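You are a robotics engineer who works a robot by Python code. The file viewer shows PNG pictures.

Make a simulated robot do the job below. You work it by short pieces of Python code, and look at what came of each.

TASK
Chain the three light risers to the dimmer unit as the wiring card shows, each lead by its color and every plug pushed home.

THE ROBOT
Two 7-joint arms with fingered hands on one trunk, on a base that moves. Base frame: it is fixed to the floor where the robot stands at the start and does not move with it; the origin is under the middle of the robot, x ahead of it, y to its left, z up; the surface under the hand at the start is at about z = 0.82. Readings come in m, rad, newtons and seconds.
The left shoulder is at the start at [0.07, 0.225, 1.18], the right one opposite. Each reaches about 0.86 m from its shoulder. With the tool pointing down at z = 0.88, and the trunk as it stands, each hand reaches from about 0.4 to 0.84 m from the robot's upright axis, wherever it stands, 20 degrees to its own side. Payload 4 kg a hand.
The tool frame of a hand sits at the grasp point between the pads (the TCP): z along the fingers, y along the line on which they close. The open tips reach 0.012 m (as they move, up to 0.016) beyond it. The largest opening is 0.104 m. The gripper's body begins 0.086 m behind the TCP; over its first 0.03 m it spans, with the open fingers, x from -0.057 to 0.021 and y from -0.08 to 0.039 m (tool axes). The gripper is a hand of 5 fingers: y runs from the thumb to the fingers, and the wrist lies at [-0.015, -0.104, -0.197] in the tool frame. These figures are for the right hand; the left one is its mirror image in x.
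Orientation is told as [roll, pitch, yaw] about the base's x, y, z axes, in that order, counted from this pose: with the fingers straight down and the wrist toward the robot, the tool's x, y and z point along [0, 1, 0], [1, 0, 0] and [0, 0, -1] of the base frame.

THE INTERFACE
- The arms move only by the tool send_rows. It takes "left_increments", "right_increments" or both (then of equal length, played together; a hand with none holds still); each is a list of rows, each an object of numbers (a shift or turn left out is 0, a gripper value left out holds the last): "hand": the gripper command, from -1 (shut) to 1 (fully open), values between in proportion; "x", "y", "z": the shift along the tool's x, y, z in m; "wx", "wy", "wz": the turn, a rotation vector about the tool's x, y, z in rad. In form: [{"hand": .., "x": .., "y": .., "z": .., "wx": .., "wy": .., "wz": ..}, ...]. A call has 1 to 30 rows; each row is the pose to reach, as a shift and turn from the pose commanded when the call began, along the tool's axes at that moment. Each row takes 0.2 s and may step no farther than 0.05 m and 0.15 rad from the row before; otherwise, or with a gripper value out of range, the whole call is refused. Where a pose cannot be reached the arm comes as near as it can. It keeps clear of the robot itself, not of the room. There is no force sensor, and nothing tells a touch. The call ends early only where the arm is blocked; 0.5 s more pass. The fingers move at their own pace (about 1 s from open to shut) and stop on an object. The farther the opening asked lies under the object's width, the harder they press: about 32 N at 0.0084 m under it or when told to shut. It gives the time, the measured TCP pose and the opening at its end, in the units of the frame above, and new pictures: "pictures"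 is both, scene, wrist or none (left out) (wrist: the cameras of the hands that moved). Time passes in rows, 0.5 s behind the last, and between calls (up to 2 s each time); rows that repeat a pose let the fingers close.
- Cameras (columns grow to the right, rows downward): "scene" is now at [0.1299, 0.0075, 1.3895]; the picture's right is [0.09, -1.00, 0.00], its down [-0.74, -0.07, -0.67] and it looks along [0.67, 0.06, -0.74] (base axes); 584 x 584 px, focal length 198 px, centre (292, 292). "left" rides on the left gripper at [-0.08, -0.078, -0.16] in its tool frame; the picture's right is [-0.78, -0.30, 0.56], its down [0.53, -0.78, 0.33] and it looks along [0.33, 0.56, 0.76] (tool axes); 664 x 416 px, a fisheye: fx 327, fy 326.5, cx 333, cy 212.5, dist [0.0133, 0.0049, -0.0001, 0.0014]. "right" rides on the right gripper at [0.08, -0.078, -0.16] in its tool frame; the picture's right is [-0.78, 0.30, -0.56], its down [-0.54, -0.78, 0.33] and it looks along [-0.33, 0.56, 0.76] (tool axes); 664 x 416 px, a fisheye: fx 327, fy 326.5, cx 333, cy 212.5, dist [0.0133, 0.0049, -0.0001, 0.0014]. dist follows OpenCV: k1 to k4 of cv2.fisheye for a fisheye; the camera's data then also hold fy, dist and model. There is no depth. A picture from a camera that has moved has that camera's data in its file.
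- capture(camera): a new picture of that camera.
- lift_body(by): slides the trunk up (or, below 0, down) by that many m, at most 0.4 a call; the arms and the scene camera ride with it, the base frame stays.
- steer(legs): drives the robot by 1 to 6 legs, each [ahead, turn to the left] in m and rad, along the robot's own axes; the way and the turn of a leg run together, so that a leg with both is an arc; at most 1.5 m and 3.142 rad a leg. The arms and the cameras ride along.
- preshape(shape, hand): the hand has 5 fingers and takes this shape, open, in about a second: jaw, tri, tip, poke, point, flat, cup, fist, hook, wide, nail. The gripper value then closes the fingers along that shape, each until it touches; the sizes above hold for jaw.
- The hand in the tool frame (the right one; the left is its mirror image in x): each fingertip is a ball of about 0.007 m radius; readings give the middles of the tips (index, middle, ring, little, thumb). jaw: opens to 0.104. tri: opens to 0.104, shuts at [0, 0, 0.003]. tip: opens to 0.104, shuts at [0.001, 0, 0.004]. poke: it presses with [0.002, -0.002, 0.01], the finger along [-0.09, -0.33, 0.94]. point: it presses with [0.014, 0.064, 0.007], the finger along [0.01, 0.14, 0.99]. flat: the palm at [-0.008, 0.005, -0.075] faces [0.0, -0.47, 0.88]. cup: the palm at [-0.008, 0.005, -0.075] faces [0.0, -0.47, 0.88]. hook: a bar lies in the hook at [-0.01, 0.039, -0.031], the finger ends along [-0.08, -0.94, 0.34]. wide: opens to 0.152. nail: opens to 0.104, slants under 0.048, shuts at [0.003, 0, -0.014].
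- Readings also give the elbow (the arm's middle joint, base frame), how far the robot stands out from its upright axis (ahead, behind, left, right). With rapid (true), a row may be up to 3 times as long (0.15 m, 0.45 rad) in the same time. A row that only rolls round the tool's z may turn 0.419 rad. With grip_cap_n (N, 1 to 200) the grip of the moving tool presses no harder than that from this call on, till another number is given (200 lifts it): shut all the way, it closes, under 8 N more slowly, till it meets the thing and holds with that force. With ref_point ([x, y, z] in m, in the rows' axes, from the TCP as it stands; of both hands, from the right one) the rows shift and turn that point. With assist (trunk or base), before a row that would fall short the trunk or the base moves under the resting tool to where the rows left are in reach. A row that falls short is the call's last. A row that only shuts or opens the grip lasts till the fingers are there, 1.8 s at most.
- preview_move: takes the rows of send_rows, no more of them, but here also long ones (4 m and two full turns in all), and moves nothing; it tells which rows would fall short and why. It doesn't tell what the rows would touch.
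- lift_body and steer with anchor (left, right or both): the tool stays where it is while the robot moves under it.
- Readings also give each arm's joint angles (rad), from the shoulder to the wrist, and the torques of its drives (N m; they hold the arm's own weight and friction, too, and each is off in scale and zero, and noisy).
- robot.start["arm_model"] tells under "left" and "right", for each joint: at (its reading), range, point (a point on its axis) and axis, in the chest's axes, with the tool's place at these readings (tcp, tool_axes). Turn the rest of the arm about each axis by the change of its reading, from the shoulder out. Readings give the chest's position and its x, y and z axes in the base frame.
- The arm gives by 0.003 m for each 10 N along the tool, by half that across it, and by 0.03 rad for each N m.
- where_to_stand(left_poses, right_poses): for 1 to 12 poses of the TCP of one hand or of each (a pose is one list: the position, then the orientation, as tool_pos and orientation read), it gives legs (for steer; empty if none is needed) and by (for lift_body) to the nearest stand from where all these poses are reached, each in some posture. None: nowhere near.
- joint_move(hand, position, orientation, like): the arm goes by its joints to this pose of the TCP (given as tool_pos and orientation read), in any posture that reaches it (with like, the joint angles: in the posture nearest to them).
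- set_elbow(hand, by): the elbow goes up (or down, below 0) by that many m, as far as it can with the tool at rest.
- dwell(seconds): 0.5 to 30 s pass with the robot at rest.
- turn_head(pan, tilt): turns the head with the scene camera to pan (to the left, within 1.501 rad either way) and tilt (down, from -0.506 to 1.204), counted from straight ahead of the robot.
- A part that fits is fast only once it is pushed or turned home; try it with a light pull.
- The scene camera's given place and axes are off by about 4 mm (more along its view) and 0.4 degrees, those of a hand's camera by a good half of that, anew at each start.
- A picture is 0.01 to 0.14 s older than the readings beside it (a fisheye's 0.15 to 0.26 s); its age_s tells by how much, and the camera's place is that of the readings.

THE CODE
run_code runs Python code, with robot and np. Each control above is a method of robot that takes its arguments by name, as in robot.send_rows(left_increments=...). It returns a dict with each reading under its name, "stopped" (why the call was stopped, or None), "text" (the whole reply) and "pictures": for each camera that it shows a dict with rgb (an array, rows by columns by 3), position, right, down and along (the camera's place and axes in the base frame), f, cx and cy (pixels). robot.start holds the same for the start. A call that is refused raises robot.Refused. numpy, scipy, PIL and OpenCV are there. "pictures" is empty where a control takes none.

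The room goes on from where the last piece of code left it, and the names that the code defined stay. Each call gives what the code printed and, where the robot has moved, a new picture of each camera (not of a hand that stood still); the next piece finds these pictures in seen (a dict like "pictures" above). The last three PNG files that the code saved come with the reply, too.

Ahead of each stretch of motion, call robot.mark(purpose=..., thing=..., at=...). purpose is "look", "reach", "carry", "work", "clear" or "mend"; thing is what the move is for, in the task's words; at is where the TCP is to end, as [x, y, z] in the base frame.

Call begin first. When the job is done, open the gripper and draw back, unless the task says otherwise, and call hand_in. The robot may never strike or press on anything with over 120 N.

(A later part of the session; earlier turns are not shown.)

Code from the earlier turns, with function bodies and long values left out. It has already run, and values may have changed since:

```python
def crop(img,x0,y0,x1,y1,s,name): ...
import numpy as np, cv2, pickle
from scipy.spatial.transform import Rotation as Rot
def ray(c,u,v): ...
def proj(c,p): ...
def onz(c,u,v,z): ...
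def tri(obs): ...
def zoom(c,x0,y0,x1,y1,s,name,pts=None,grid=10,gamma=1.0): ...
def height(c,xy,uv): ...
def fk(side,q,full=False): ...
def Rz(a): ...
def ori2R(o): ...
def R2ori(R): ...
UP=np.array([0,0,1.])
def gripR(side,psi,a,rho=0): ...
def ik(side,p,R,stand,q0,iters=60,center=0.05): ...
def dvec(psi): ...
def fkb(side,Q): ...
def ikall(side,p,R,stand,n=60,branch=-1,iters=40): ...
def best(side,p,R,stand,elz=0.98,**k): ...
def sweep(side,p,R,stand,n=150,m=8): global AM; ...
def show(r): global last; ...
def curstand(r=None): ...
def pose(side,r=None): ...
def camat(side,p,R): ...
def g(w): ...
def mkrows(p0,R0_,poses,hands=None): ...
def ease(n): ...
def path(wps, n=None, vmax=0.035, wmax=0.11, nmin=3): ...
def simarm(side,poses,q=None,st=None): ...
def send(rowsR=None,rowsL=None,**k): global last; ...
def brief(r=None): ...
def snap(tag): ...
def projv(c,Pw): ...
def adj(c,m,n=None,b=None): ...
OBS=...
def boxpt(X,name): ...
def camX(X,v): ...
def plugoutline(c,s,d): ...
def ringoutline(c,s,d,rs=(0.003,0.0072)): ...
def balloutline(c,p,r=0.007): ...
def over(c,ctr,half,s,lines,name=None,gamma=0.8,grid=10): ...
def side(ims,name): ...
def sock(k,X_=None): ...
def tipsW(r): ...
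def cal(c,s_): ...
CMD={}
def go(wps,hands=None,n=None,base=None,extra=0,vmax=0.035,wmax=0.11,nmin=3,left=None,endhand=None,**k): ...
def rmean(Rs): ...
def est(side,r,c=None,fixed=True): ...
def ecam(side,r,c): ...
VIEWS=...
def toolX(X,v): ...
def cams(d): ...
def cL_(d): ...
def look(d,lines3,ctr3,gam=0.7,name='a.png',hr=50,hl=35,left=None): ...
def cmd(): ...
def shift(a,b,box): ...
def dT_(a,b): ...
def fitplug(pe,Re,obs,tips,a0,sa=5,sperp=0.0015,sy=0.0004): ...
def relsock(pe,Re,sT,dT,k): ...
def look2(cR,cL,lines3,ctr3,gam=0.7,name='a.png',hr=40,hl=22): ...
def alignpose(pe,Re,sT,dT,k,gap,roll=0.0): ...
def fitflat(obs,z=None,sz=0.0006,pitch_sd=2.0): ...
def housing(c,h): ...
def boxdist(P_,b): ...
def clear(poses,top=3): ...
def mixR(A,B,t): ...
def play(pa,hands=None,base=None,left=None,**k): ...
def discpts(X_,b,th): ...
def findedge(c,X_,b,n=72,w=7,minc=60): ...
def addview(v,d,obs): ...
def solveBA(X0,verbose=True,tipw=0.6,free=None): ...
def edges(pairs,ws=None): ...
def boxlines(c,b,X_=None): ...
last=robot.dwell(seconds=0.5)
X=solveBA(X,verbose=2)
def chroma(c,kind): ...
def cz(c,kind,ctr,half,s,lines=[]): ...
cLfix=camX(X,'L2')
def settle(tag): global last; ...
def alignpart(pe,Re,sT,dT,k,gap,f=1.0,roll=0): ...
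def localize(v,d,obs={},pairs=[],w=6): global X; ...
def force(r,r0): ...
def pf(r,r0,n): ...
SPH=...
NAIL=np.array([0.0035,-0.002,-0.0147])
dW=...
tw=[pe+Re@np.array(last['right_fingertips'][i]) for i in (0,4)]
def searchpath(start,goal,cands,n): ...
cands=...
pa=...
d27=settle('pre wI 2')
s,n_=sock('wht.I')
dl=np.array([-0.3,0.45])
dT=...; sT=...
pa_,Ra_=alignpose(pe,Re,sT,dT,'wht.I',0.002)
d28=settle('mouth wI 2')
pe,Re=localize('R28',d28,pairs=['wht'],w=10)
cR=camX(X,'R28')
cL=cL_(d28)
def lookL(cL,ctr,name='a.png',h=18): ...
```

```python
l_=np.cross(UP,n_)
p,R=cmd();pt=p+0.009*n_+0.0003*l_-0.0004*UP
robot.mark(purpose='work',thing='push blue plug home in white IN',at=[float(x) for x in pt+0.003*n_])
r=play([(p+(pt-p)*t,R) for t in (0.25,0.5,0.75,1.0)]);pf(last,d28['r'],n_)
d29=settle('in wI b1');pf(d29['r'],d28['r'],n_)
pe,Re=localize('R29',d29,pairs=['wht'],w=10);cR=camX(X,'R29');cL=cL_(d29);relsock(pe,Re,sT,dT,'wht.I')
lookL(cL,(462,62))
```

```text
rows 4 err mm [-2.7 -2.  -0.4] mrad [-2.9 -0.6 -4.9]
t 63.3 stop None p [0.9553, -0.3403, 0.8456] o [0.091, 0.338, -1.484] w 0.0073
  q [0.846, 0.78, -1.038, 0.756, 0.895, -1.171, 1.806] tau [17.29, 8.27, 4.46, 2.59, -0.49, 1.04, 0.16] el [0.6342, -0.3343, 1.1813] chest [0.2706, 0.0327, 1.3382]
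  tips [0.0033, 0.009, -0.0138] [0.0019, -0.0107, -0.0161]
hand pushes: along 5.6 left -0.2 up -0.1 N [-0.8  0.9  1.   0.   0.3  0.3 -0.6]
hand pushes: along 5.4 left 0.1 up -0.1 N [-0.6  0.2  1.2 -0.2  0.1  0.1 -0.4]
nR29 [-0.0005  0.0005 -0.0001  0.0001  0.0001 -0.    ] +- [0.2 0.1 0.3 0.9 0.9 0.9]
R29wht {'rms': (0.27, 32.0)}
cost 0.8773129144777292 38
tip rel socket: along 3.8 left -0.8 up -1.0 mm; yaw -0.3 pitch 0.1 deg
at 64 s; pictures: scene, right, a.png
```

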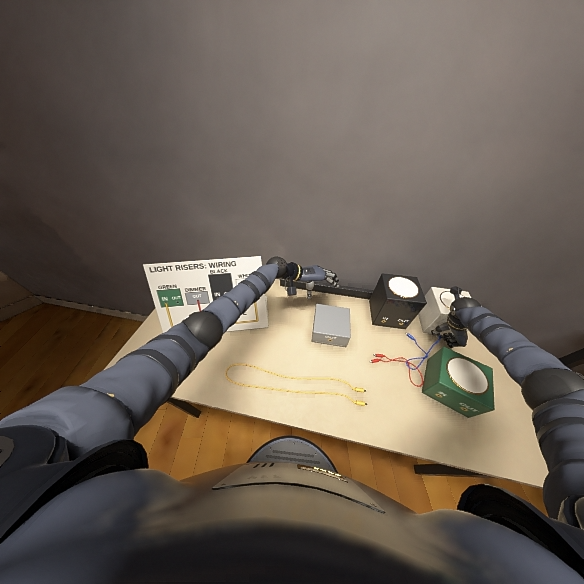

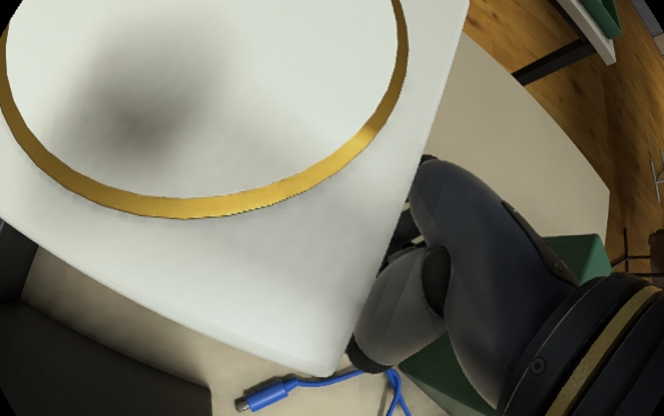

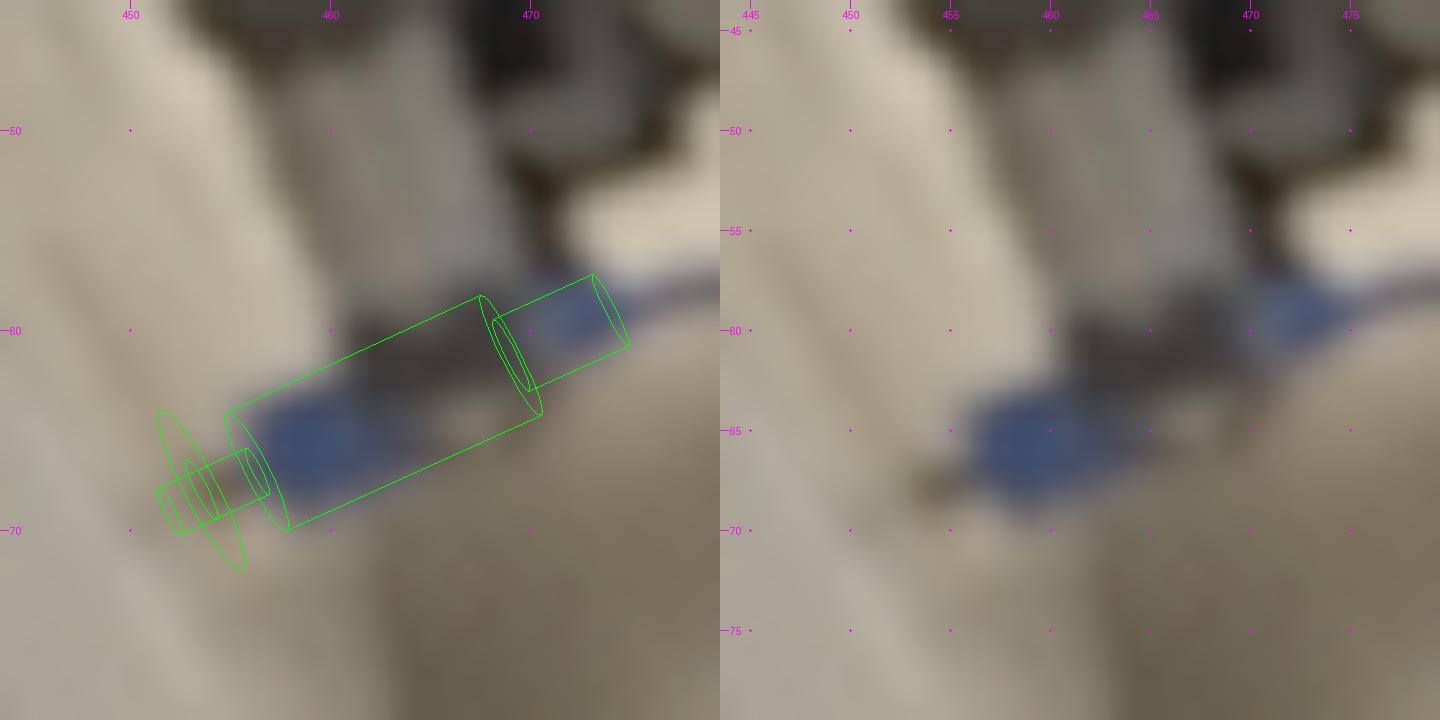

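```python
p,R=cmd();pt=p+0.004*n_+0.0008*l_+0.0008*UP
r=play([(p+(pt-p)*t,R) for t in (0.5,1.0)]);pf(last,d28['r'],n_)
d30=settle('in wI b2');pf(d30['r'],d28['r'],n_)
pe,Re=localize('R30',d30,pairs=['wht'],w=10);cR=camX(X,'R30');cL=cL_(d30);relsock(pe,Re,sT,dT,'wht.I')
lookL(cL,(462,62))
```

```text
rows 2 err mm [-3.9 -3.  -0.1] mrad [-2.  -0.5 -8.9]
t 64.5 stop None p [0.958, -0.34, 0.8467] o [0.091, 0.339, -1.488] w 0.0073
  q [0.857, 0.766, -1.038, 0.73, 0.894, -1.171, 1.796] tau [19.69, 7.03, 5.28, 3.65, -0.4, 2.01, 0.22] el [0.6379, -0.3292, 1.1811] chest [0.2701, 0.0326, 1.337]
  tips [0.0042, 0.0101, -0.0143] [0.0019, -0.0107, -0.0161]
hand pushes: along 10.0 left 0.7 up 0.3 N [-0.9  0.8  1.1  0.1  0.3  0.2 -0. ]
hand pushes: along 10.1 left 0.7 up -0.4 N [-0.9  0.3  1.6 -0.1  0.2  0.   0.1]
nR30 [-0.0009  0.0005 -0.0004  0.0001  0.0001 -0.    ] +- [0.2 0.1 0.3 0.9 0.9 0.9]
R30wht {'rms': (0.31, 34.0)}
cost 1.6522999752202794 40
tip rel socket: along 6.3 left -1.0 up -0.3 mm; yaw -0.5 pitch 0.0 deg
at 65 s; pictures: scene, a.png
```

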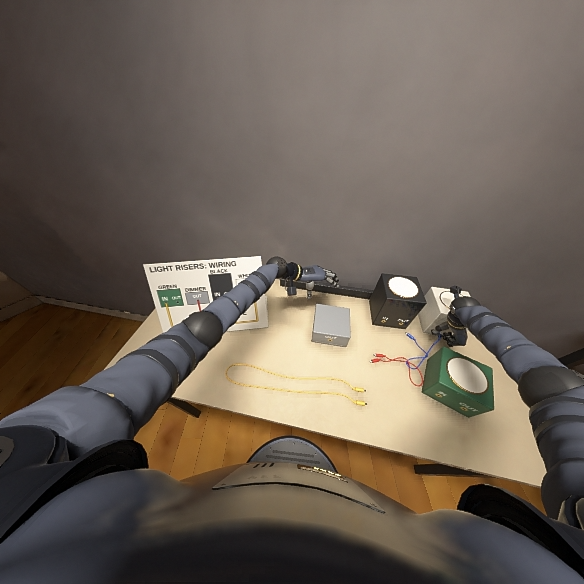

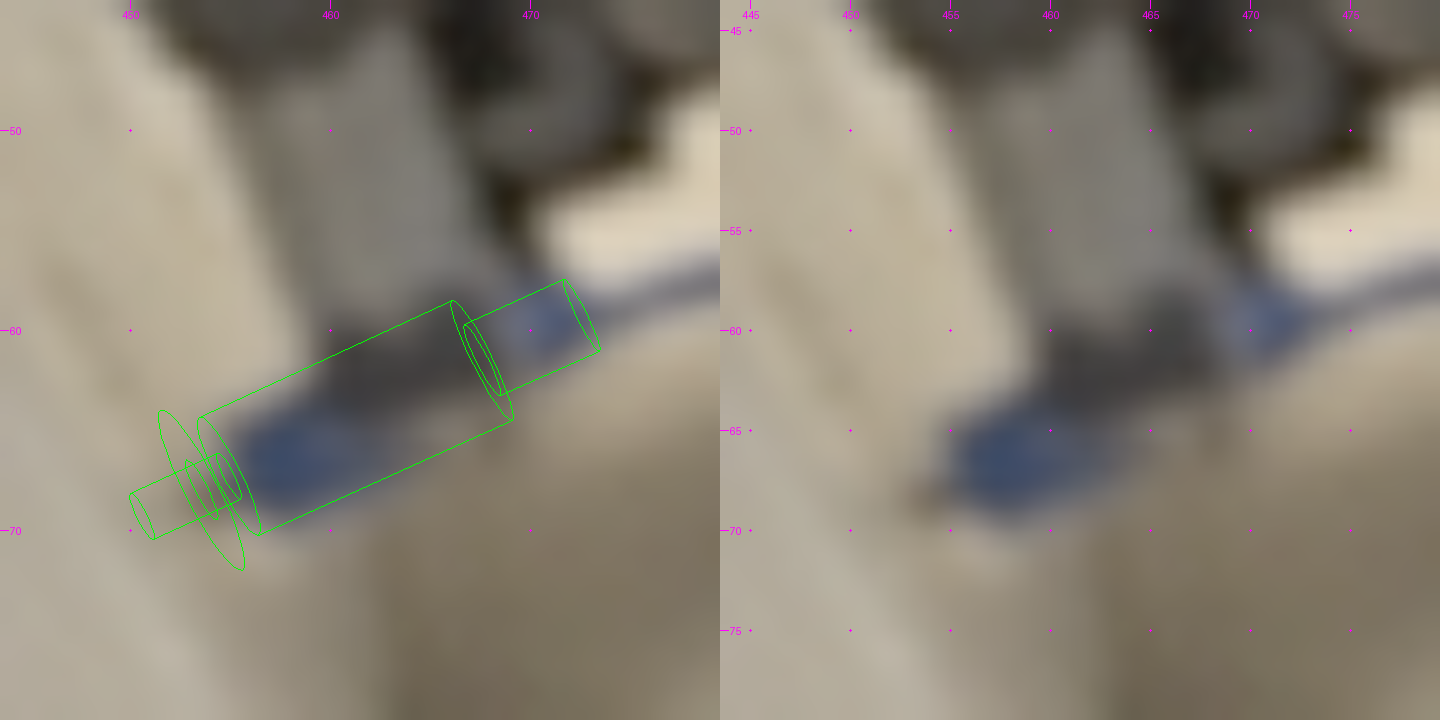

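```python
p,R=cmd();pt=p+0.0035*n_+0.0008*l_+0.0003*UP
r=play([(p+(pt-p)*t,R) for t in (0.5,1.0)]);pf(last,d28['r'],n_)
d31=settle('in wI b3');pf(d31['r'],d28['r'],n_)
pe,Re=localize('R31',d31,pairs=['wht'],w=10);cR=camX(X,'R31');cL=cL_(d31);relsock(pe,Re,sT,dT,'wht.I')
lookL(cL,(462,62))
for box in [(295,60,380,140),(400,320,480,385),(400,5,428,38)]: print(shift(d28['left']['rgb'],d31['left']['rgb'],box))
```

```text
rows 2 err mm [-3.3 -3.3  0.1] mrad [-3.9 -0.6 -6.9]
t 65.8 stop None p [0.9619, -0.339, 0.8472] o [0.091, 0.337, -1.486] w 0.0069
  q [0.867, 0.752, -1.037, 0.7, 0.892, -1.166, 1.782] tau [19.51, 6.35, 4.69, 3.03, -0.32, 1.63, 0.18] el [0.6401, -0.3242, 1.1827] chest [0.2709, 0.0338, 1.3377]
  tips [0.0029, 0.0104, -0.0138] [0.0014, -0.0113, -0.0159]
hand pushes: along 8.3 left 0.8 up 0.2 N [-1.9  2.   1.6  1.2  0.4  0.4 -0.2]
hand pushes: along 8.2 left 1.1 up 0.2 N [-1.2  1.1  1.5  0.4  0.3  0.2 -0.1]
nR31 [-0.0004  0.0007 -0.0004  0.0001  0.0001 -0.    ] +- [0.2 0.1 0.3 0.9 0.9 0.9]
R31wht {'rms': (0.26, 36.0)}
cost 1.1146984074894106 42
tip rel socket: along 10.5 left -0.7 up 0.0 mm; yaw -0.4 pitch -0.1 deg
[-0.0653  0.9118]
[-0.3465  0.5076]
[-0.8046  0.7729]
at 66 s; pictures: scene, right, a.png
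```

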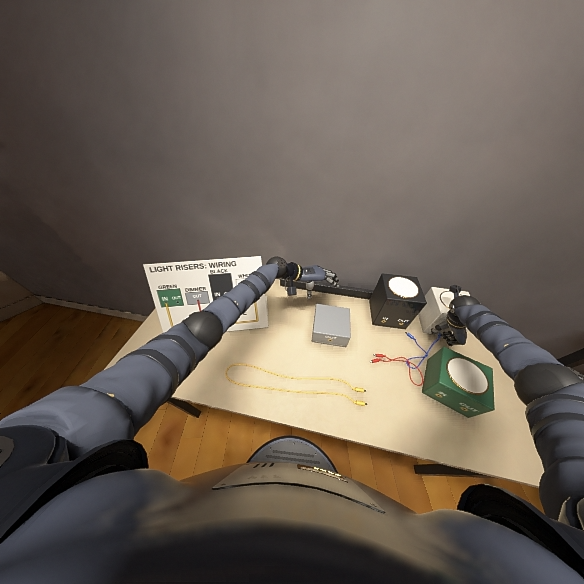

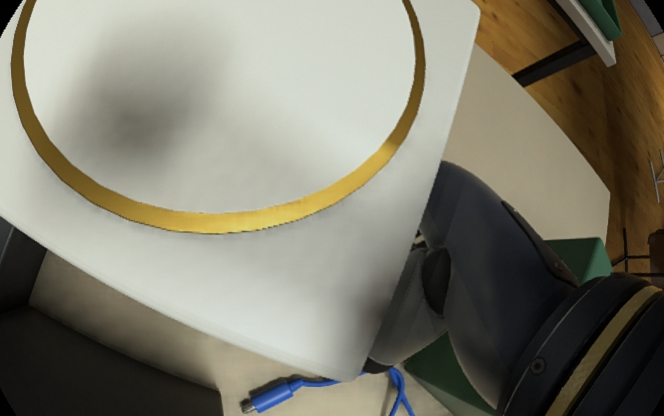

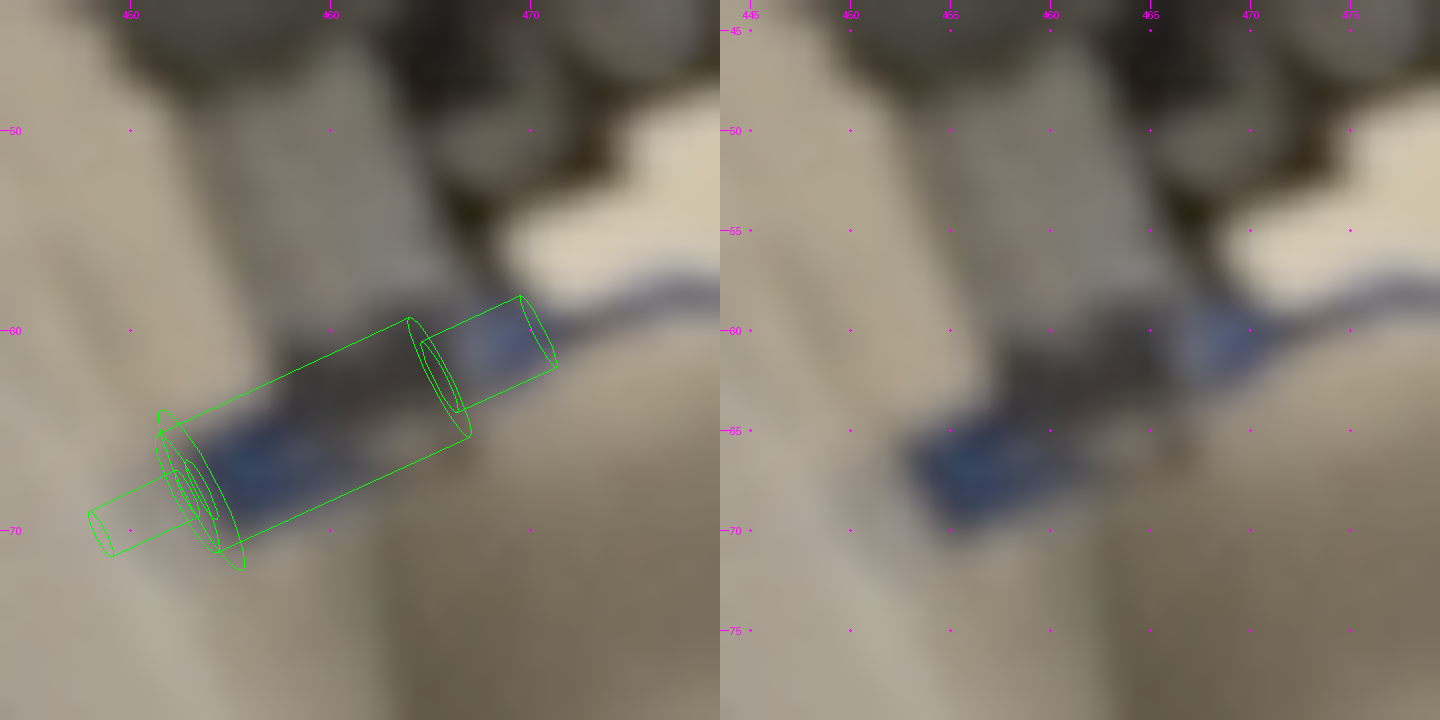

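```python
p,R=cmd();pt=p+0.0012*n_
r=play([(pt,R)]);pf(last,d28['r'],n_);print(est('right',last)[0]@n_-est('right',d31['r'])[0]@n_)
pb=pt-0.0072*n_-0.0016*l_-0.0004*UP
r=play([(pt+(pb-pt)*t,R) for t in (0.4,0.75,1.0)]);pf(last,d28['r'],n_)
d32=settle('pull wI');pf(d32['r'],d28['r'],n_)
pe,Re=localize('R32',d32,pairs=['wht'],w=10);cR=camX(X,'R32');cL=cL_(d32);relsock(pe,Re,sT,dT,'wht.I')
lookL(cL,(462,62))
```

```text
rows 1 err mm [-4.3 -3.3  0.4] mrad [-5.   0.2 -9.6]
t 67.0 stop None p [0.9621, -0.3388, 0.8475] o [0.09, 0.336, -1.489] w 0.0069
  q [0.871, 0.747, -1.037, 0.693, 0.89, -1.166, 1.778] tau [19.7, 6.68, 4.81, 3.13, -0.4, 1.95, 0.18] el [0.6427, -0.3183, 1.1806] chest [0.2688, 0.0331, 1.3376]
  tips [0.0037, 0.0094, -0.0141] [0.0021, -0.0114, -0.0166]
hand pushes: along 9.9 left 0.3 up -0.6 N [-1.7  1.5  1.6  1.   0.4  0.1  0.6]
0.0008335913087141877
rows 3 err mm [ 0.6 -0.2  0.2] mrad [ 0.2 -2.2 -3.6]
t 68.4 stop None p [0.9601, -0.3383, 0.8469] o [0.093, 0.341, -1.482] w 0.0069
  q [0.852, 0.773, -1.031, 0.744, 0.892, -1.171, 1.798] tau [13.66, 8.53, 3.28, 2.08, -0.08, -0.51, -0.05] el [0.6366, -0.33, 1.1834] chest [0.2707, 0.033, 1.3364]
  tips [0.0037, 0.0094, -0.0141] [0.0043, -0.0108, -0.0158]
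hand pushes: along -2.3 left 1.5 up 0.4 N [-0.5  0.7  0.7 -0.1  0.2  0.3 -0.9]
hand pushes: along -2.6 left 1.1 up -0.2 N [-1.6  1.6  1.2  1.1  0.3  0.3  0. ]
nR32 [-0.0005  0.0006 -0.0006  0.0001  0.0001 -0.    ] +- [0.2 0.1 0.3 0.9 0.9 0.9]
R32wht {'rms': (0.32, 36.0)}
cost 1.5227253428273577 42
tip rel socket: along 8.5 left 1.0 up -0.0 mm; yaw -0.2 pitch 0.2 deg
at 69 s; pictures: scene, a.png
```

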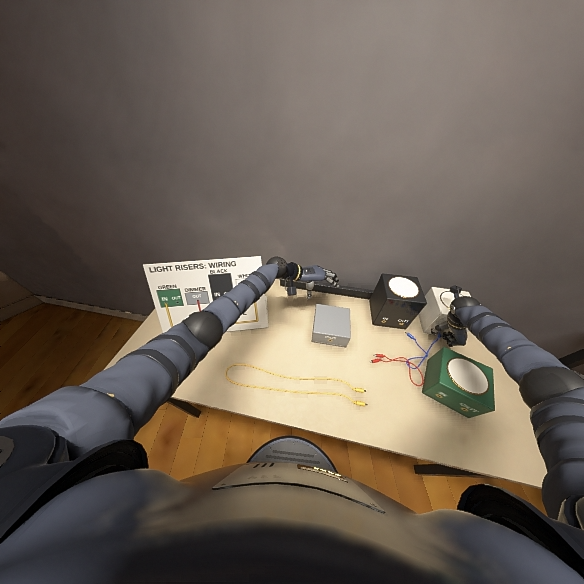

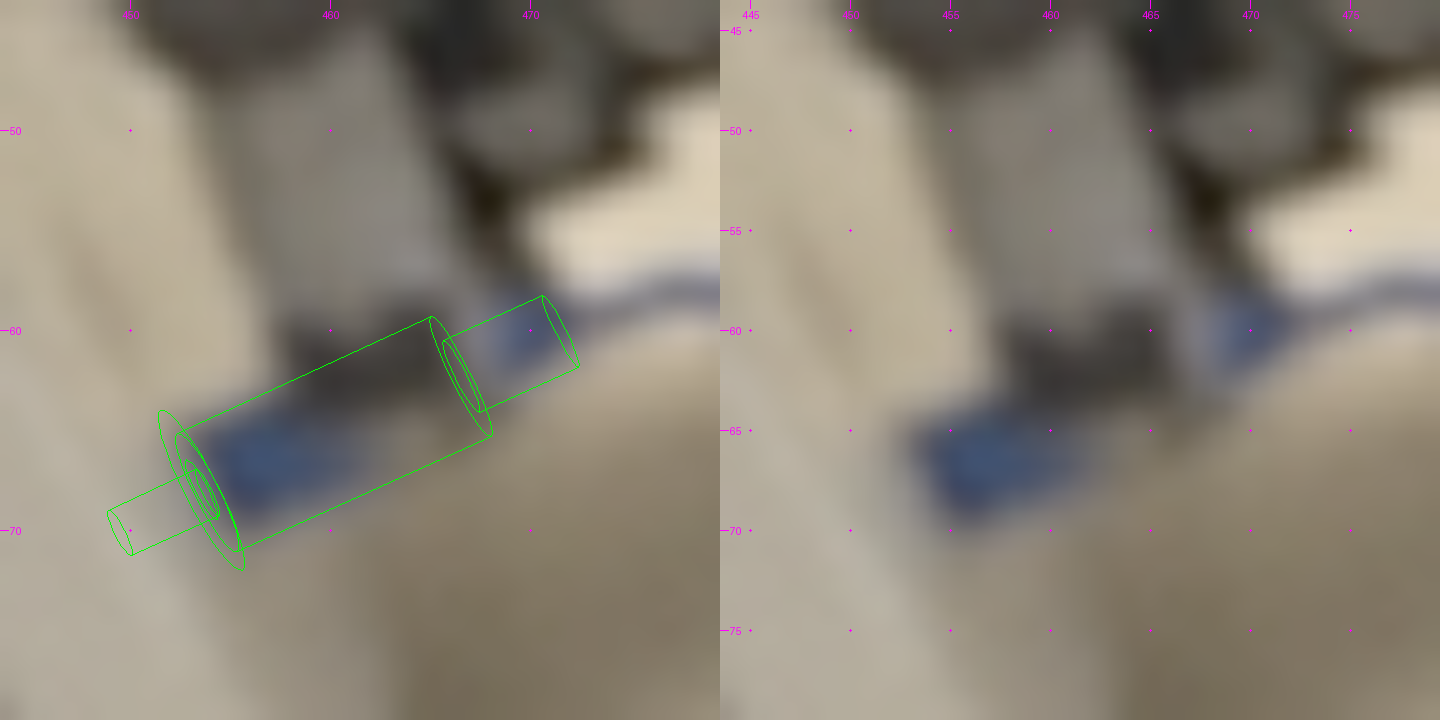

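```python
cR27=camX(X,'R27')
side([over(cR27,(235,380),(45,30),8,[],gamma=0.7,grid=5),over(cL,(483,103),22,16,[],gamma=0.7,grid=5)],'a.png')
side([over(cR,(270,395),(45,21),8,[],gamma=0.7,grid=5)],'b.png')
zoom(d32['left'],420,0,640,160,6,'c.png',gamma=0.7)
```

```text
at 69 s; pictures: a.png, b.png, c.png
```

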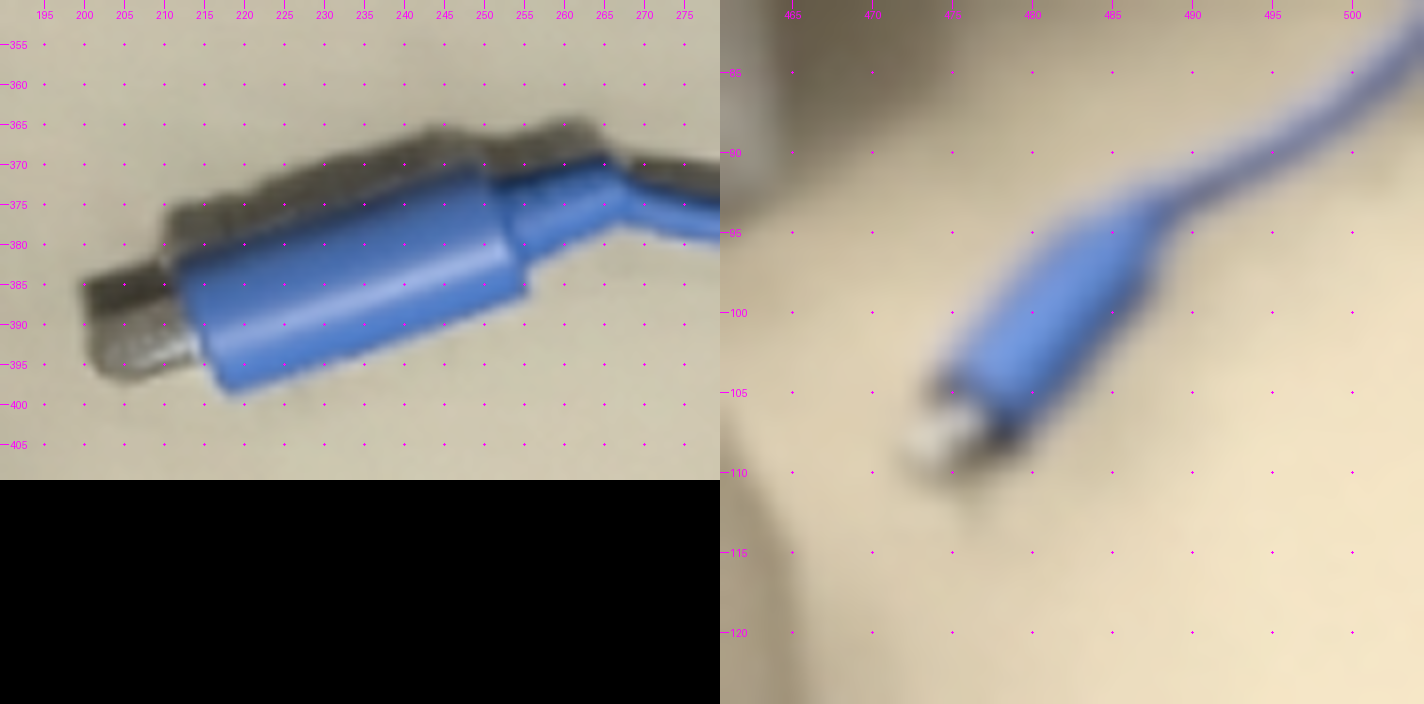

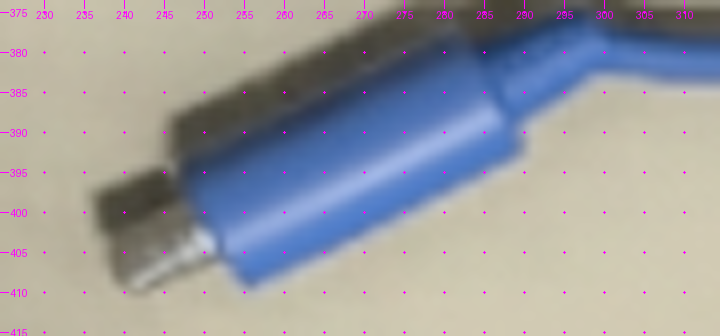

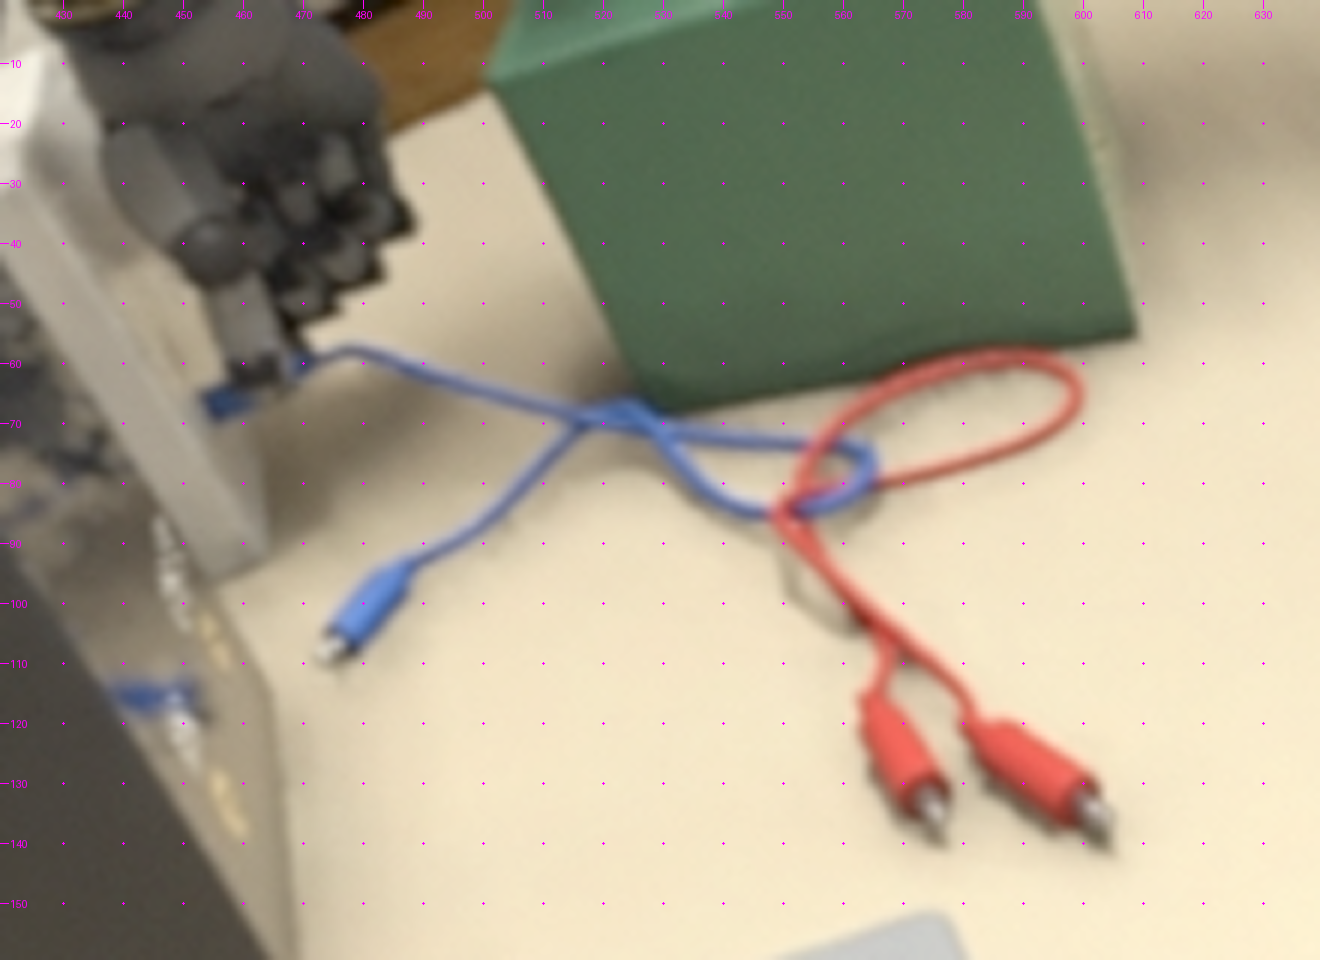

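```python
s1,psi1,dd1=fitflat([(cR,'front',(251,401.5),0.6),(cR,'rear',(285.5,385),0.6),(cR,'tail',(298,379),0.8),(cLfix,'front',(476.5,106),0.6),(cLfix,'tail',(487.5,93.8),0.7),(cLfix,'tip',(473,109.5),0.7)],sz=0.001)
out=[]
for dps in (-10,0,8,15,25):
  for a in (4,8,12,16,20):
    Rg=gripR('right',psi1+dps,a);pg=s1-0.021*dd1-Rg@NAIL+UP*0.001
    out.append((dps,a,clear([(pg,Rg)],3)))
for o in out: print(o)
```

```text
shoulder [ 0.9507 -0.2403  0.8284] yaw,pitch [56.6738  1.1792] res [-0.3  1.1  0.6 -0.1  1.5 -1.2 -1.8  1.7  0.3 -0.4 -1.1  1.5 -0.2  0.6]
(-10, 4, [('blk', (0.0059, 'cam')), ('table', (0.0123, 'rng')), ('wht', (0.0214, 'idx'))])
(-10, 8, [('table', (0.0097, 'lit')), ('blk', (0.015, 'cam')), ('grn', (0.0191, 'palm'))])
(-10, 12, [('table', (0.0062, 'lit')), ('grn', (0.0132, 'palm')), ('wht', (0.021, 'idx'))])
(-10, 16, [('table', (0.0026, 'lit')), ('grn', (0.0077, 'palm')), ('wht', (0.0208, 'idx'))])
(-10, 20, [('table', (-0.001, 'lit')), ('grn', (0.0025, 'palm')), ('wht', (0.0207, 'idx'))])
(0, 4, [('table', (0.0123, 'rng')), ('blk', (0.019, 'mcp')), ('grn', (0.0194, 'palm'))])
(0, 8, [('table', (0.0097, 'lit')), ('grn', (0.0117, 'palm')), ('blk', (0.023, 'mcp'))])
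(0, 12, [('grn', (0.0047, 'palm')), ('table', (0.0062, 'lit')), ('wht', (0.0223, 'idx'))])
(0, 16, [('grn', (-0.002, 'palm')), ('table', (0.0026, 'lit')), ('wht', (0.0217, 'idx'))])
(0, 20, [('grn', (-0.0083, 'palm')), ('table', (-0.001, 'lit')), ('wht', (0.0211, 'idx'))])
(8, 4, [('table', (0.0123, 'rng')), ('grn', (0.0153, 'palm')), ('blk', (0.0159, 'mcp'))])
(8, 8, [('grn', (0.0081, 'palm')), ('table', (0.0097, 'lit')), ('blk', (0.0199, 'mcp'))])
(8, 12, [('grn', (0.0021, 'palm')), ('table', (0.0062, 'lit')), ('wht', (0.0212, 'mid'))])
(8, 16, [('grn', (-0.0044, 'ring')), ('table', (0.0026, 'lit')), ('wht', (0.0211, 'mid'))])
(8, 20, [('grn', (-0.0118, 'ring')), ('table', (-0.001, 'lit')), ('wht', (0.021, 'mid'))])
(15, 4, [('table', (0.0123, 'rng')), ('blk', (0.0132, 'mcp')), ('grn', (0.0135, 'ring'))])
(15, 8, [('grn', (0.0055, 'ring')), ('table', (0.0097, 'lit')), ('wht', (0.017, 'palm'))])
(15, 12, [('grn', (-0.0024, 'ring')), ('table', (0.0062, 'lit')), ('wht', (0.017, 'palm'))])
(15, 16, [('grn', (-0.0101, 'ring')), ('table', (0.0026, 'lit')), ('wht', (0.0175, 'palm'))])
(15, 20, [('grn', (-0.0171, 'ring')), ('table', (-0.001, 'lit')), ('wht', (0.0183, 'palm'))])
(25, 4, [('grn', (0.0066, 'ring')), ('blk', (0.0097, 'mcp')), ('wht', (0.0121, 'palm'))])
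(25, 8, [('grn', (-0.0005, 'ring')), ('table', (0.0097, 'lit')), ('wht', (0.0128, 'palm'))])
(25, 12, [('grn', (-0.007, 'ring')), ('table', (0.0062, 'lit')), ('wht', (0.0116, 'palm'))])
(25, 16, [('grn', (-0.0126, 'ring')), ('table', (0.0026, 'lit')), ('wht', (0.0109, 'palm'))])
(25, 20, [('grn', (-0.0164, 'ring')), ('table', (-0.001, 'lit')), ('wht', (0.0107, 'palm'))])
at 69 s; pictures: none, as the robot has not moved
```

```python
PLUGGED=['wht.I']
_clear0=clear
def clear(poses,top=3,skip=()):
    out=dict(_clear0(poses,9))
    C=np.array([s_[1] for s_ in SPH]+[[0.003,0.018,-0.014],[0.003,-0.019,-0.015],[0.002,-0.04,-0.02]]);rad=np.array([s_[2] for s_ in SPH]+[0.007,0.007,0.010]);nm=[s_[0] for s_ in SPH]+['itip','ttip','tip']
    for k in PLUGGED:
        if k in skip: continue
        s,n=sock(k)
        for p,R in poses:
            q=C@R.T+p-s;t=np.clip(-q@n,0,0.04);dd=np.linalg.norm(q+np.outer(t,n),axis=1)-rad-0.006;i=dd.argmin()
            if k not in out or dd[i]<out[k][0]: out[k]=(round(float(dd[i]),4),nm[i])
    return sorted(out.items(),key=lambda t:t[1][0])[:top]
AD=4
Rg=gripR('right',psi1-2.5,AD);pg=s1-0.0205*dvec(psi1)-Rg@NAIL;pg[2]=0.813;print(pg,clear([(pg,Rg)],5))
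pup=pg+UP*0.02
rel=[(pe,Re),(pe,Re),(pe-Re[:,2]*0.010-n_*0.002,Re),(pe-Re[:,2]*0.024-n_*0.006,Re)]
cands=[[(np.array([x,y,z]),mixR(Re,Rg,t))] for x in (0.93,0.94,0.95) for y in (-0.31,-0.29,-0.27) for z in (0.87,0.885,0.9) for t in (0.4,0.6,0.8)]
pa=searchpath(rel[-1],(pup,Rg),cands,11);print(clear(pa,5))
```

```text
[ 0.9397 -0.2606  0.813 ] [('table', (0.0113, 'rng')), ('blk', (0.0195, 'mcp')), ('grn', (0.0216, 'palm')), ('wht', (0.0232, 'idx')), ('wht.I', (0.0235, 'palm'))]
('wht', (0.0159, 'idx')) [array([ 0.93, -0.29,  0.9 ])]
[('wht', (0.0159, 'idx')), ('wht.I', (0.0162, 'itip')), ('blk', (0.0195, 'mcp')), ('grn', (0.0256, 'palm')), ('table', (0.0313, 'rng'))]
at 69 s; pictures: none, as the robot has not moved
```

```python
pup=pg+UP*0.013
pa=rel+path([rel[-1],(np.array([0.93,-0.29,0.893]),mixR(Re,Rg,0.6)),(pg+UP*0.035,Rg),(pup,Rg)],n=13);print(clear(pa[4:],5))
robot.mark(purpose='clear',thing='let go of blue plug in white IN',at=[float(x) for x in rel[-1][0]])
off=CMD['p']-pe;print(off)
r=play([(p_+off*(1 if i==0 else 0.5 if i==1 else 0),R_) for i,(p_,R_) in enumerate(rel)],hands=[g(0.03)]*4,base=(pe+off,CMD['R']))
robot.mark(purpose='reach',thing='blue lead, second plug',at=[float(x) for x in pg])
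r=play(pa[4:],hands=[g(0.03)]*3+[g(0.022)]*10,grip_cap_n=18)
d33=settle('above b1');brief()
pe,Re=est('right',d33['r'],d33['right']);cR=cams(d33)[0];cL=cL_(d33);print(pe)
look2(cR,cL,lambda c:plugoutline(c,s1,dd1),s1-0.012*dd1,hr=50,hl=30,gam=0.55)
```

```text
[('wht.I', (0.015, 'itip')), ('wht', (0.0151, 'idx')), ('blk', (0.0195, 'mcp')), ('table', (0.0243, 'rng')), ('grn', (0.0249, 'palm'))]
[ 0.0001 -0.0008  0.0004]
rows 4 err mm [-0.5 -2.1  0.7] mrad [-0.   0.2 -2.2]
t 70.7 stop None p [0.9514, -0.3484, 0.8695] o [0.094, 0.342, -1.484] w 0.0296
  q [0.836, 0.853, -1.016, 0.874, 0.901, -1.227, 1.827] tau [14.4, 9.01, 4.12, 1.73, -0.35, -0.13, 0.01] el [0.6273, -0.3533, 1.1867] chest [0.2705, 0.0334, 1.3364]
  tips [0.0017, 0.0223, -0.0137] [0.0019, -0.0221, -0.0147]
rows 13 err mm [ 1.4 -0.8  2. ] mrad [3.5 1.2 0.3]
t 73.7 stop None p [0.9411, -0.2614, 0.828] o [0.072, 0.003, -0.625] w 0.0223
  q [0.73, 0.876, -1.23, 1.225, 0.429, -0.932, 1.66] tau [12.75, 9.23, 5.2, 2.11, -0.61, -0.08, 0.05] el [0.6036, -0.3634, 1.1704] chest [0.2706, 0.0333, 1.3362]
  tips [0.0018, 0.0181, -0.0143] [0.0019, -0.0199, -0.015]
t 74.2 stop None p [0.9408, -0.2616, 0.8283] o [0.072, 0.002, -0.625] w 0.0223
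  q [0.728, 0.876, -1.23, 1.225, 0.429, -0.934, 1.662] tau [13.03, 9.29, 5.09, 1.91, -0.54, -0.08, 0.01] el [0.6036, -0.3634, 1.1704] chest [0.2705, 0.0333, 1.3362]
  tips [0.0018, 0.0181, -0.0143] [0.0019, -0.0199, -0.015]
[ 0.9402 -0.2617  0.8275]
at 74 s; pictures: scene, right, a.png
```

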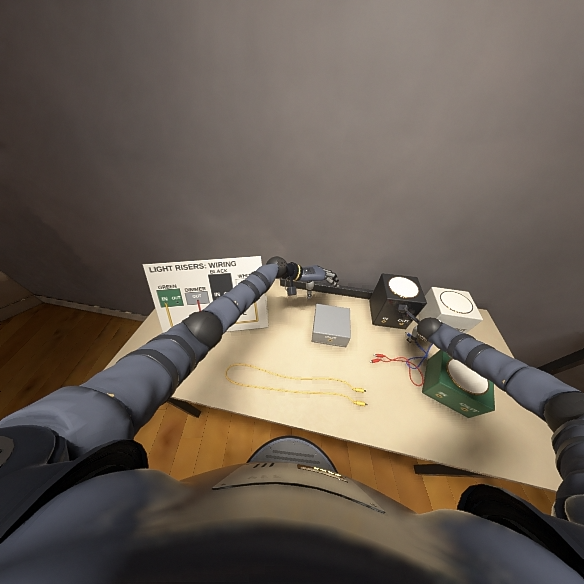

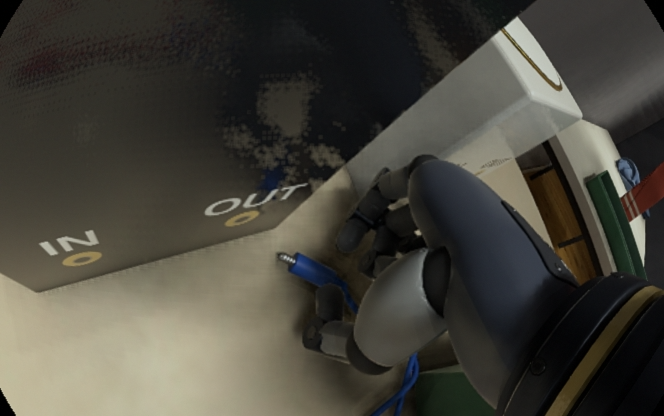

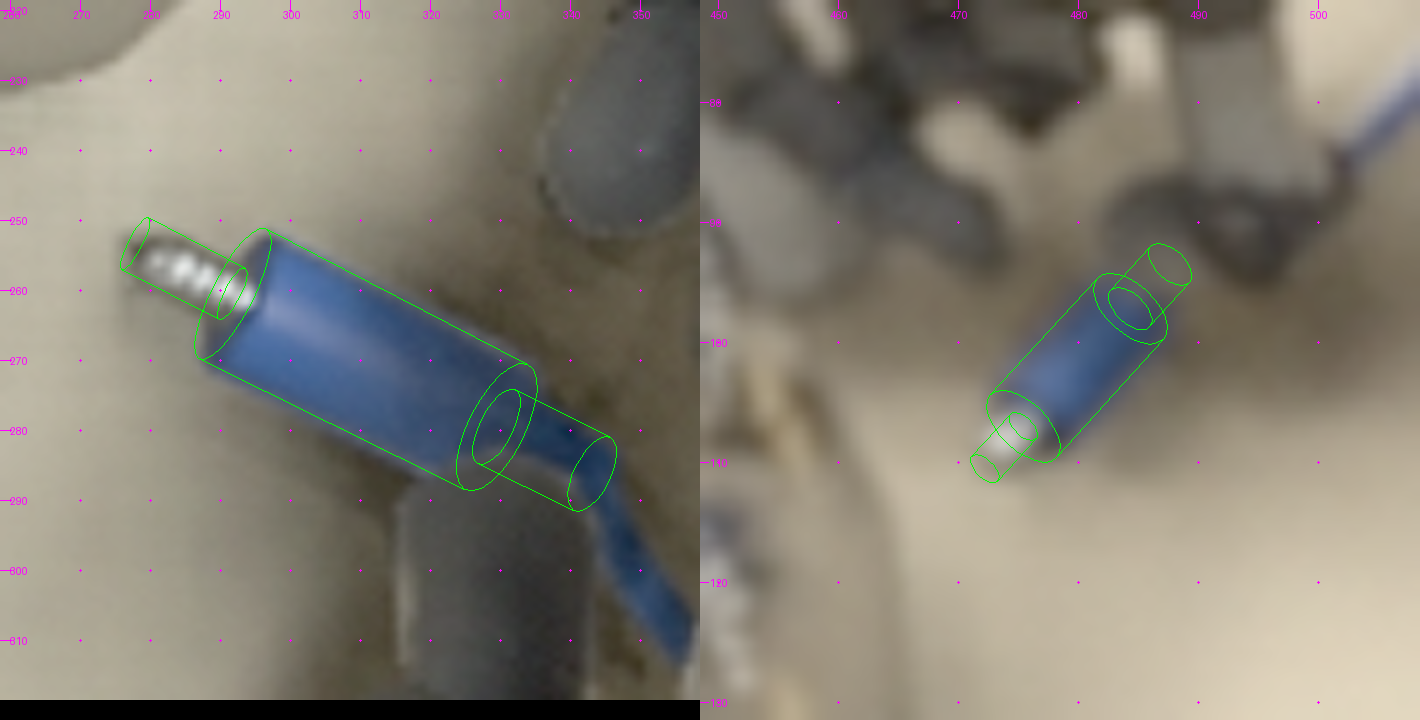

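```python
def pick(shW,psi,pe,Re,back=0.0205,a=4,z=0.8132,dpsi=-2.5,thing='plug'):
    Rg=gripR('right',psi+dpsi,a);pg=shW-back*dvec(psi)-Rg@NAIL;pg[2]=z
    print('clear',clear([(pg,Rg)],3))
    pa=path([(pe,Re),(pg*np.array([1,1,0])+UP*(0.4*pe[2]+0.6*z),Rg),(pg,Rg)],n=4)
    play(pa+[(pg,Rg)]*5,hands=[None]*5+[-1]*4,base=(pe,Re),grip_cap_n=7.5)
    return pg,Rg
s1,psi1,dd1=fitflat([(cR,'tip',(277.5,253.8),0.7),(cR,'front',(292.5,261),0.5),(cR,'rear',(330,280),0.8),(cR,'tail',(343,285.5),1.2),(cLfix,'front',(476,106.3),0.7)],sz=0.001)
pg,Rg=pick(s1,psi1,pe,Re)
assert 0.005<last['right_width']<0.012
robot.mark(purpose='carry',thing='blue plug to black OUT',at=[0.93,-0.21,0.85])
r=play([(pg,Rg),(pg+UP*0.004,Rg),(pg+UP*0.011,Rg)],grip_cap_n=18)
d34=settle('lift b1');brief()
pe,Re=est('right',d34['r'],d34['right']);cR=cams(d34)[0];cL=cL_(d34);print(pe)
side([over(cR,(322,260),44,8,[],gamma=0.5,grid=5),over(cL,(480,95),22,16,[],gamma=0.6,grid=5)],'a.png')
```

```text
shoulder [ 0.9503 -0.2404  0.8287] yaw,pitch [57.1696  0.9451] res [ 0.9  0.2 -0.8  0.   0.  -0.4  0.7  0.6 -0.6  0.7  0.2  0.5]
clear [('table', (0.0115, 'rng')), ('blk', (0.0195, 'mcp')), ('grn', (0.021, 'palm'))]
rows 9 err mm [ 0.5 -0.1 -0.3] mrad [-3.8 -2.2  1.6]
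t 77.0 stop None p [0.9399, -0.2609, 0.8129] o [0.068, -0.004, -0.615] w 0.0065
  q [0.716, 0.846, -1.232, 1.178, 0.403, -0.904, 1.667] tau [13.29, 8.55, 4.75, 1.89, -0.42, -0.16, -0.03] el [0.605, -0.356, 1.167] chest [0.2704, 0.0332, 1.3362]
  tips [0.0038, 0.0092, -0.0137] [0.0025, -0.013, -0.015]
rows 3 err mm [ 0.7 -0.4 -0.9] mrad [-3.8 -2.2  1.6]
t 78.1 stop None p [0.9401, -0.2612, 0.8233] o [0.068, -0.004, -0.615] w 0.0058
  q [0.738, 0.871, -1.258, 1.216, 0.421, -0.923, 1.676] tau [13.14, 8.85, 5.36, 1.98, -0.5, 0.01, -0.01] el [0.6059, -0.3632, 1.1742] chest [0.2719, 0.0332, 1.3359]
  tips [0.0038, 0.0092, -0.0137] [0.0028, -0.0119, -0.015]
t 78.6 stop None p [0.9402, -0.2613, 0.8234] o [0.068, -0.004, -0.615] w 0.0058
  q [0.74, 0.871, -1.258, 1.218, 0.422, -0.923, 1.676] tau [13.29, 8.48, 5.12, 1.55, -0.56, -0.08, -0.04] el [0.6059, -0.3632, 1.1742] chest [0.2719, 0.0332, 1.3359]
  tips [0.0038, 0.0092, -0.0137] [0.0028, -0.0119, -0.015]
[ 0.9402 -0.2603  0.8235]
at 79 s; pictures: scene, right, a.png
```

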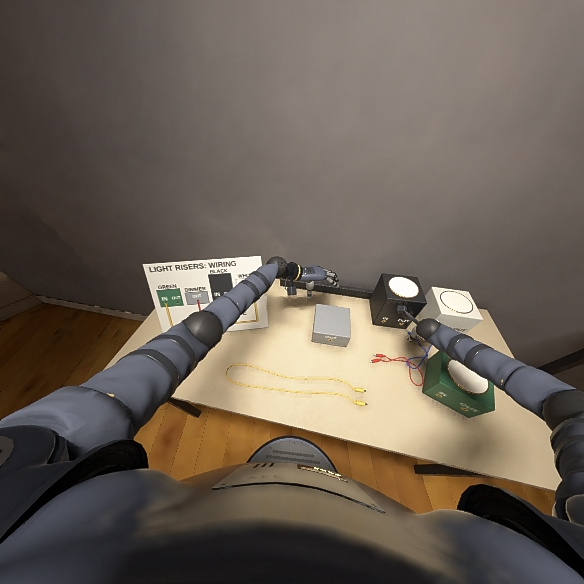

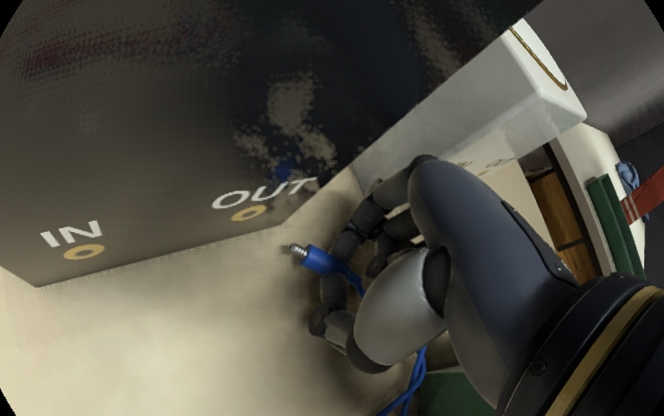

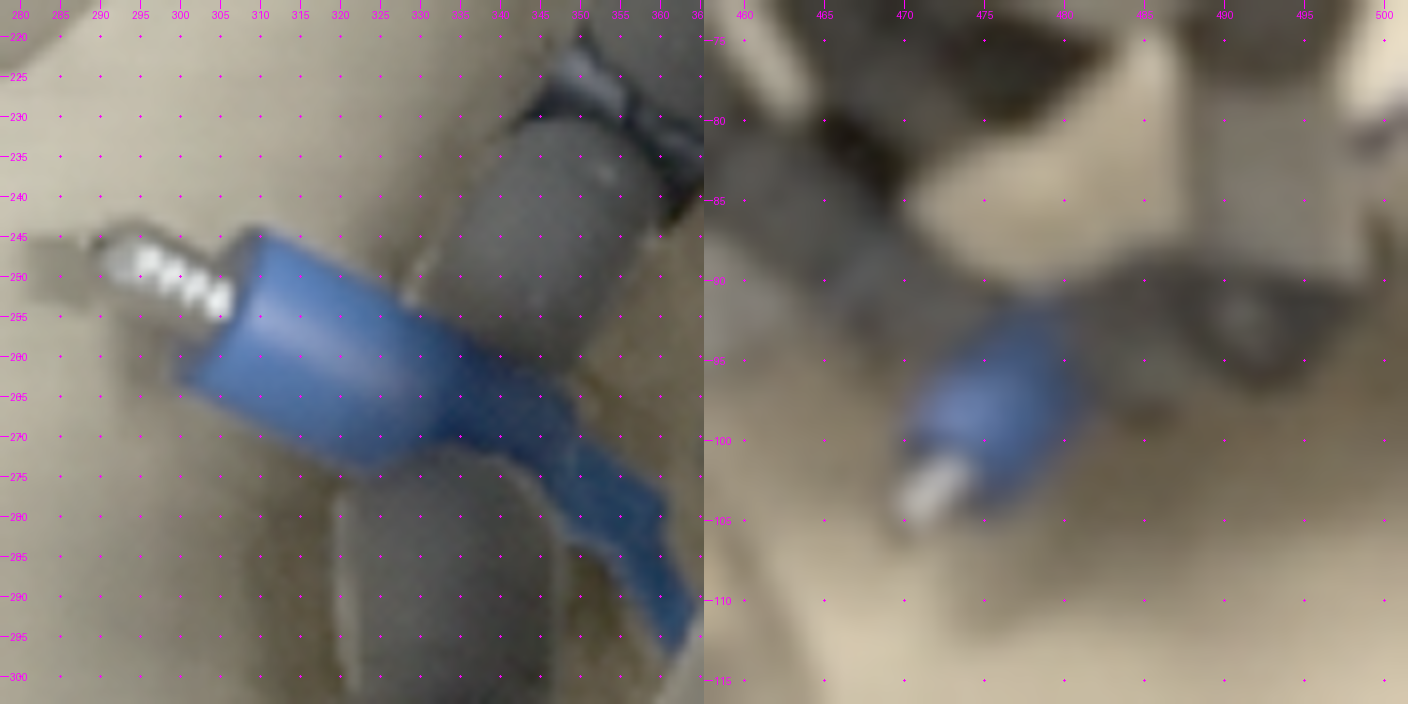

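```python
addview('R34',d34,{'blk.I':(83.5,252),'blk.O':(248.5,213.5)})
c=camX(X,'R34');side([over(c,projv(c,sock(k)[0])[0],25,12,ringoutline(c,*sock(k),(0.003,0.008))) for k in ('blk.I','blk.O')],'b.png')
VIEWS.pop('R34');OBS.pop('R34');X.pop('nR34')
sT,dT=fitplug(pe,Re,[(cR,'tip',(289.5,246),0.6),(cR,'front',(304.3,253.7),0.5),(cR,'rear',(345.5,273.5),0.8),(cR,'tail',(358,280.5),1.5),(cLfix,'tip',(470,105.3),0.6),(cLfix,'front',(473.3,101.3),0.7)],last['right_fingertips'],4,sa=4,sperp=0.002)
s,n_=sock('blk.O')
for roll in (20,28,35):
    pa_,Ra_=alignpose(pe,Re,sT,dT,'blk.O',-0.010,roll);print(roll,clear([(pa_,Ra_)],4),np.round(ik('right',pa_,Ra_,curstand(),last['right_joint angles'],center=0.01)[0],2))
pa_,Ra_=alignpose(pe,Re,sT,dT,'blk.O',0.030,28)
Rroll=Rot.from_rotvec((Re@dT)*np.radians(12)).as_matrix()@Re
cands=[[(np.array([x0,-0.258,z0]),Rroll),(np.array([x,y,z]),mixR(Rroll,Ra_,t))] for x0 in (0.935,0.928) for z0 in (0.84,0.85) for x in (0.905,0.915) for y in (-0.24,-0.225) for z in (0.855,0.865) for t in (0.3,0.6)]
pa=searchpath((pe,Re),(pa_,Ra_),cands,12);print(clear(pa,5))
```

```text
shoulder [ 0.0233 -0.0031 -0.0132] pitch,yaw [ 3.9534 -3.7018] sd [0.36 0.44 0.8 ] [1.6 1. ] res [ 0.5  0.5  0.7 -0.2 -1.1 -0.7  0.7 -0.5 -0.4  0.8 -0.6  1.2 -1.1 -0.1
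 -0. ] grip behind 0.0201 off [-0.     -0.0004 -0.0002]
20 [('blk', (0.005, 'thb')), ('table', (0.0357, 'rng')), ('wht', (0.0484, 'palm')), ('grn', (0.0566, 'palm'))] [ 0.85  0.65 -1.06  0.96  0.79 -1.37  2.03]
28 [('blk', (0.005, 'thb')), ('table', (0.0308, 'idx')), ('wht', (0.0422, 'palm')), ('grn', (0.0525, 'palm'))] [ 0.85  0.68 -1.04  0.92  0.94 -1.3   1.94]
35 [('blk', (0.005, 'thb')), ('table', (0.0262, 'idx')), ('wht', (0.0375, 'palm')), ('grn', (0.0496, 'palm'))] [ 0.85  0.69 -1.02  0.87  1.08 -1.26  1.83]
('blk', (0.0153, 'cam')) [array([ 0.928, -0.258,  0.85 ]), array([ 0.915, -0.225,  0.855])]
[('blk', (0.0153, 'cam')), ('wht', (0.0213, 'palm')), ('wht.I', (0.0228, 'lit')), ('grn', (0.0233, 'palm')), ('table', (0.029, 'rng'))]
at 79 s; pictures: b.png
```

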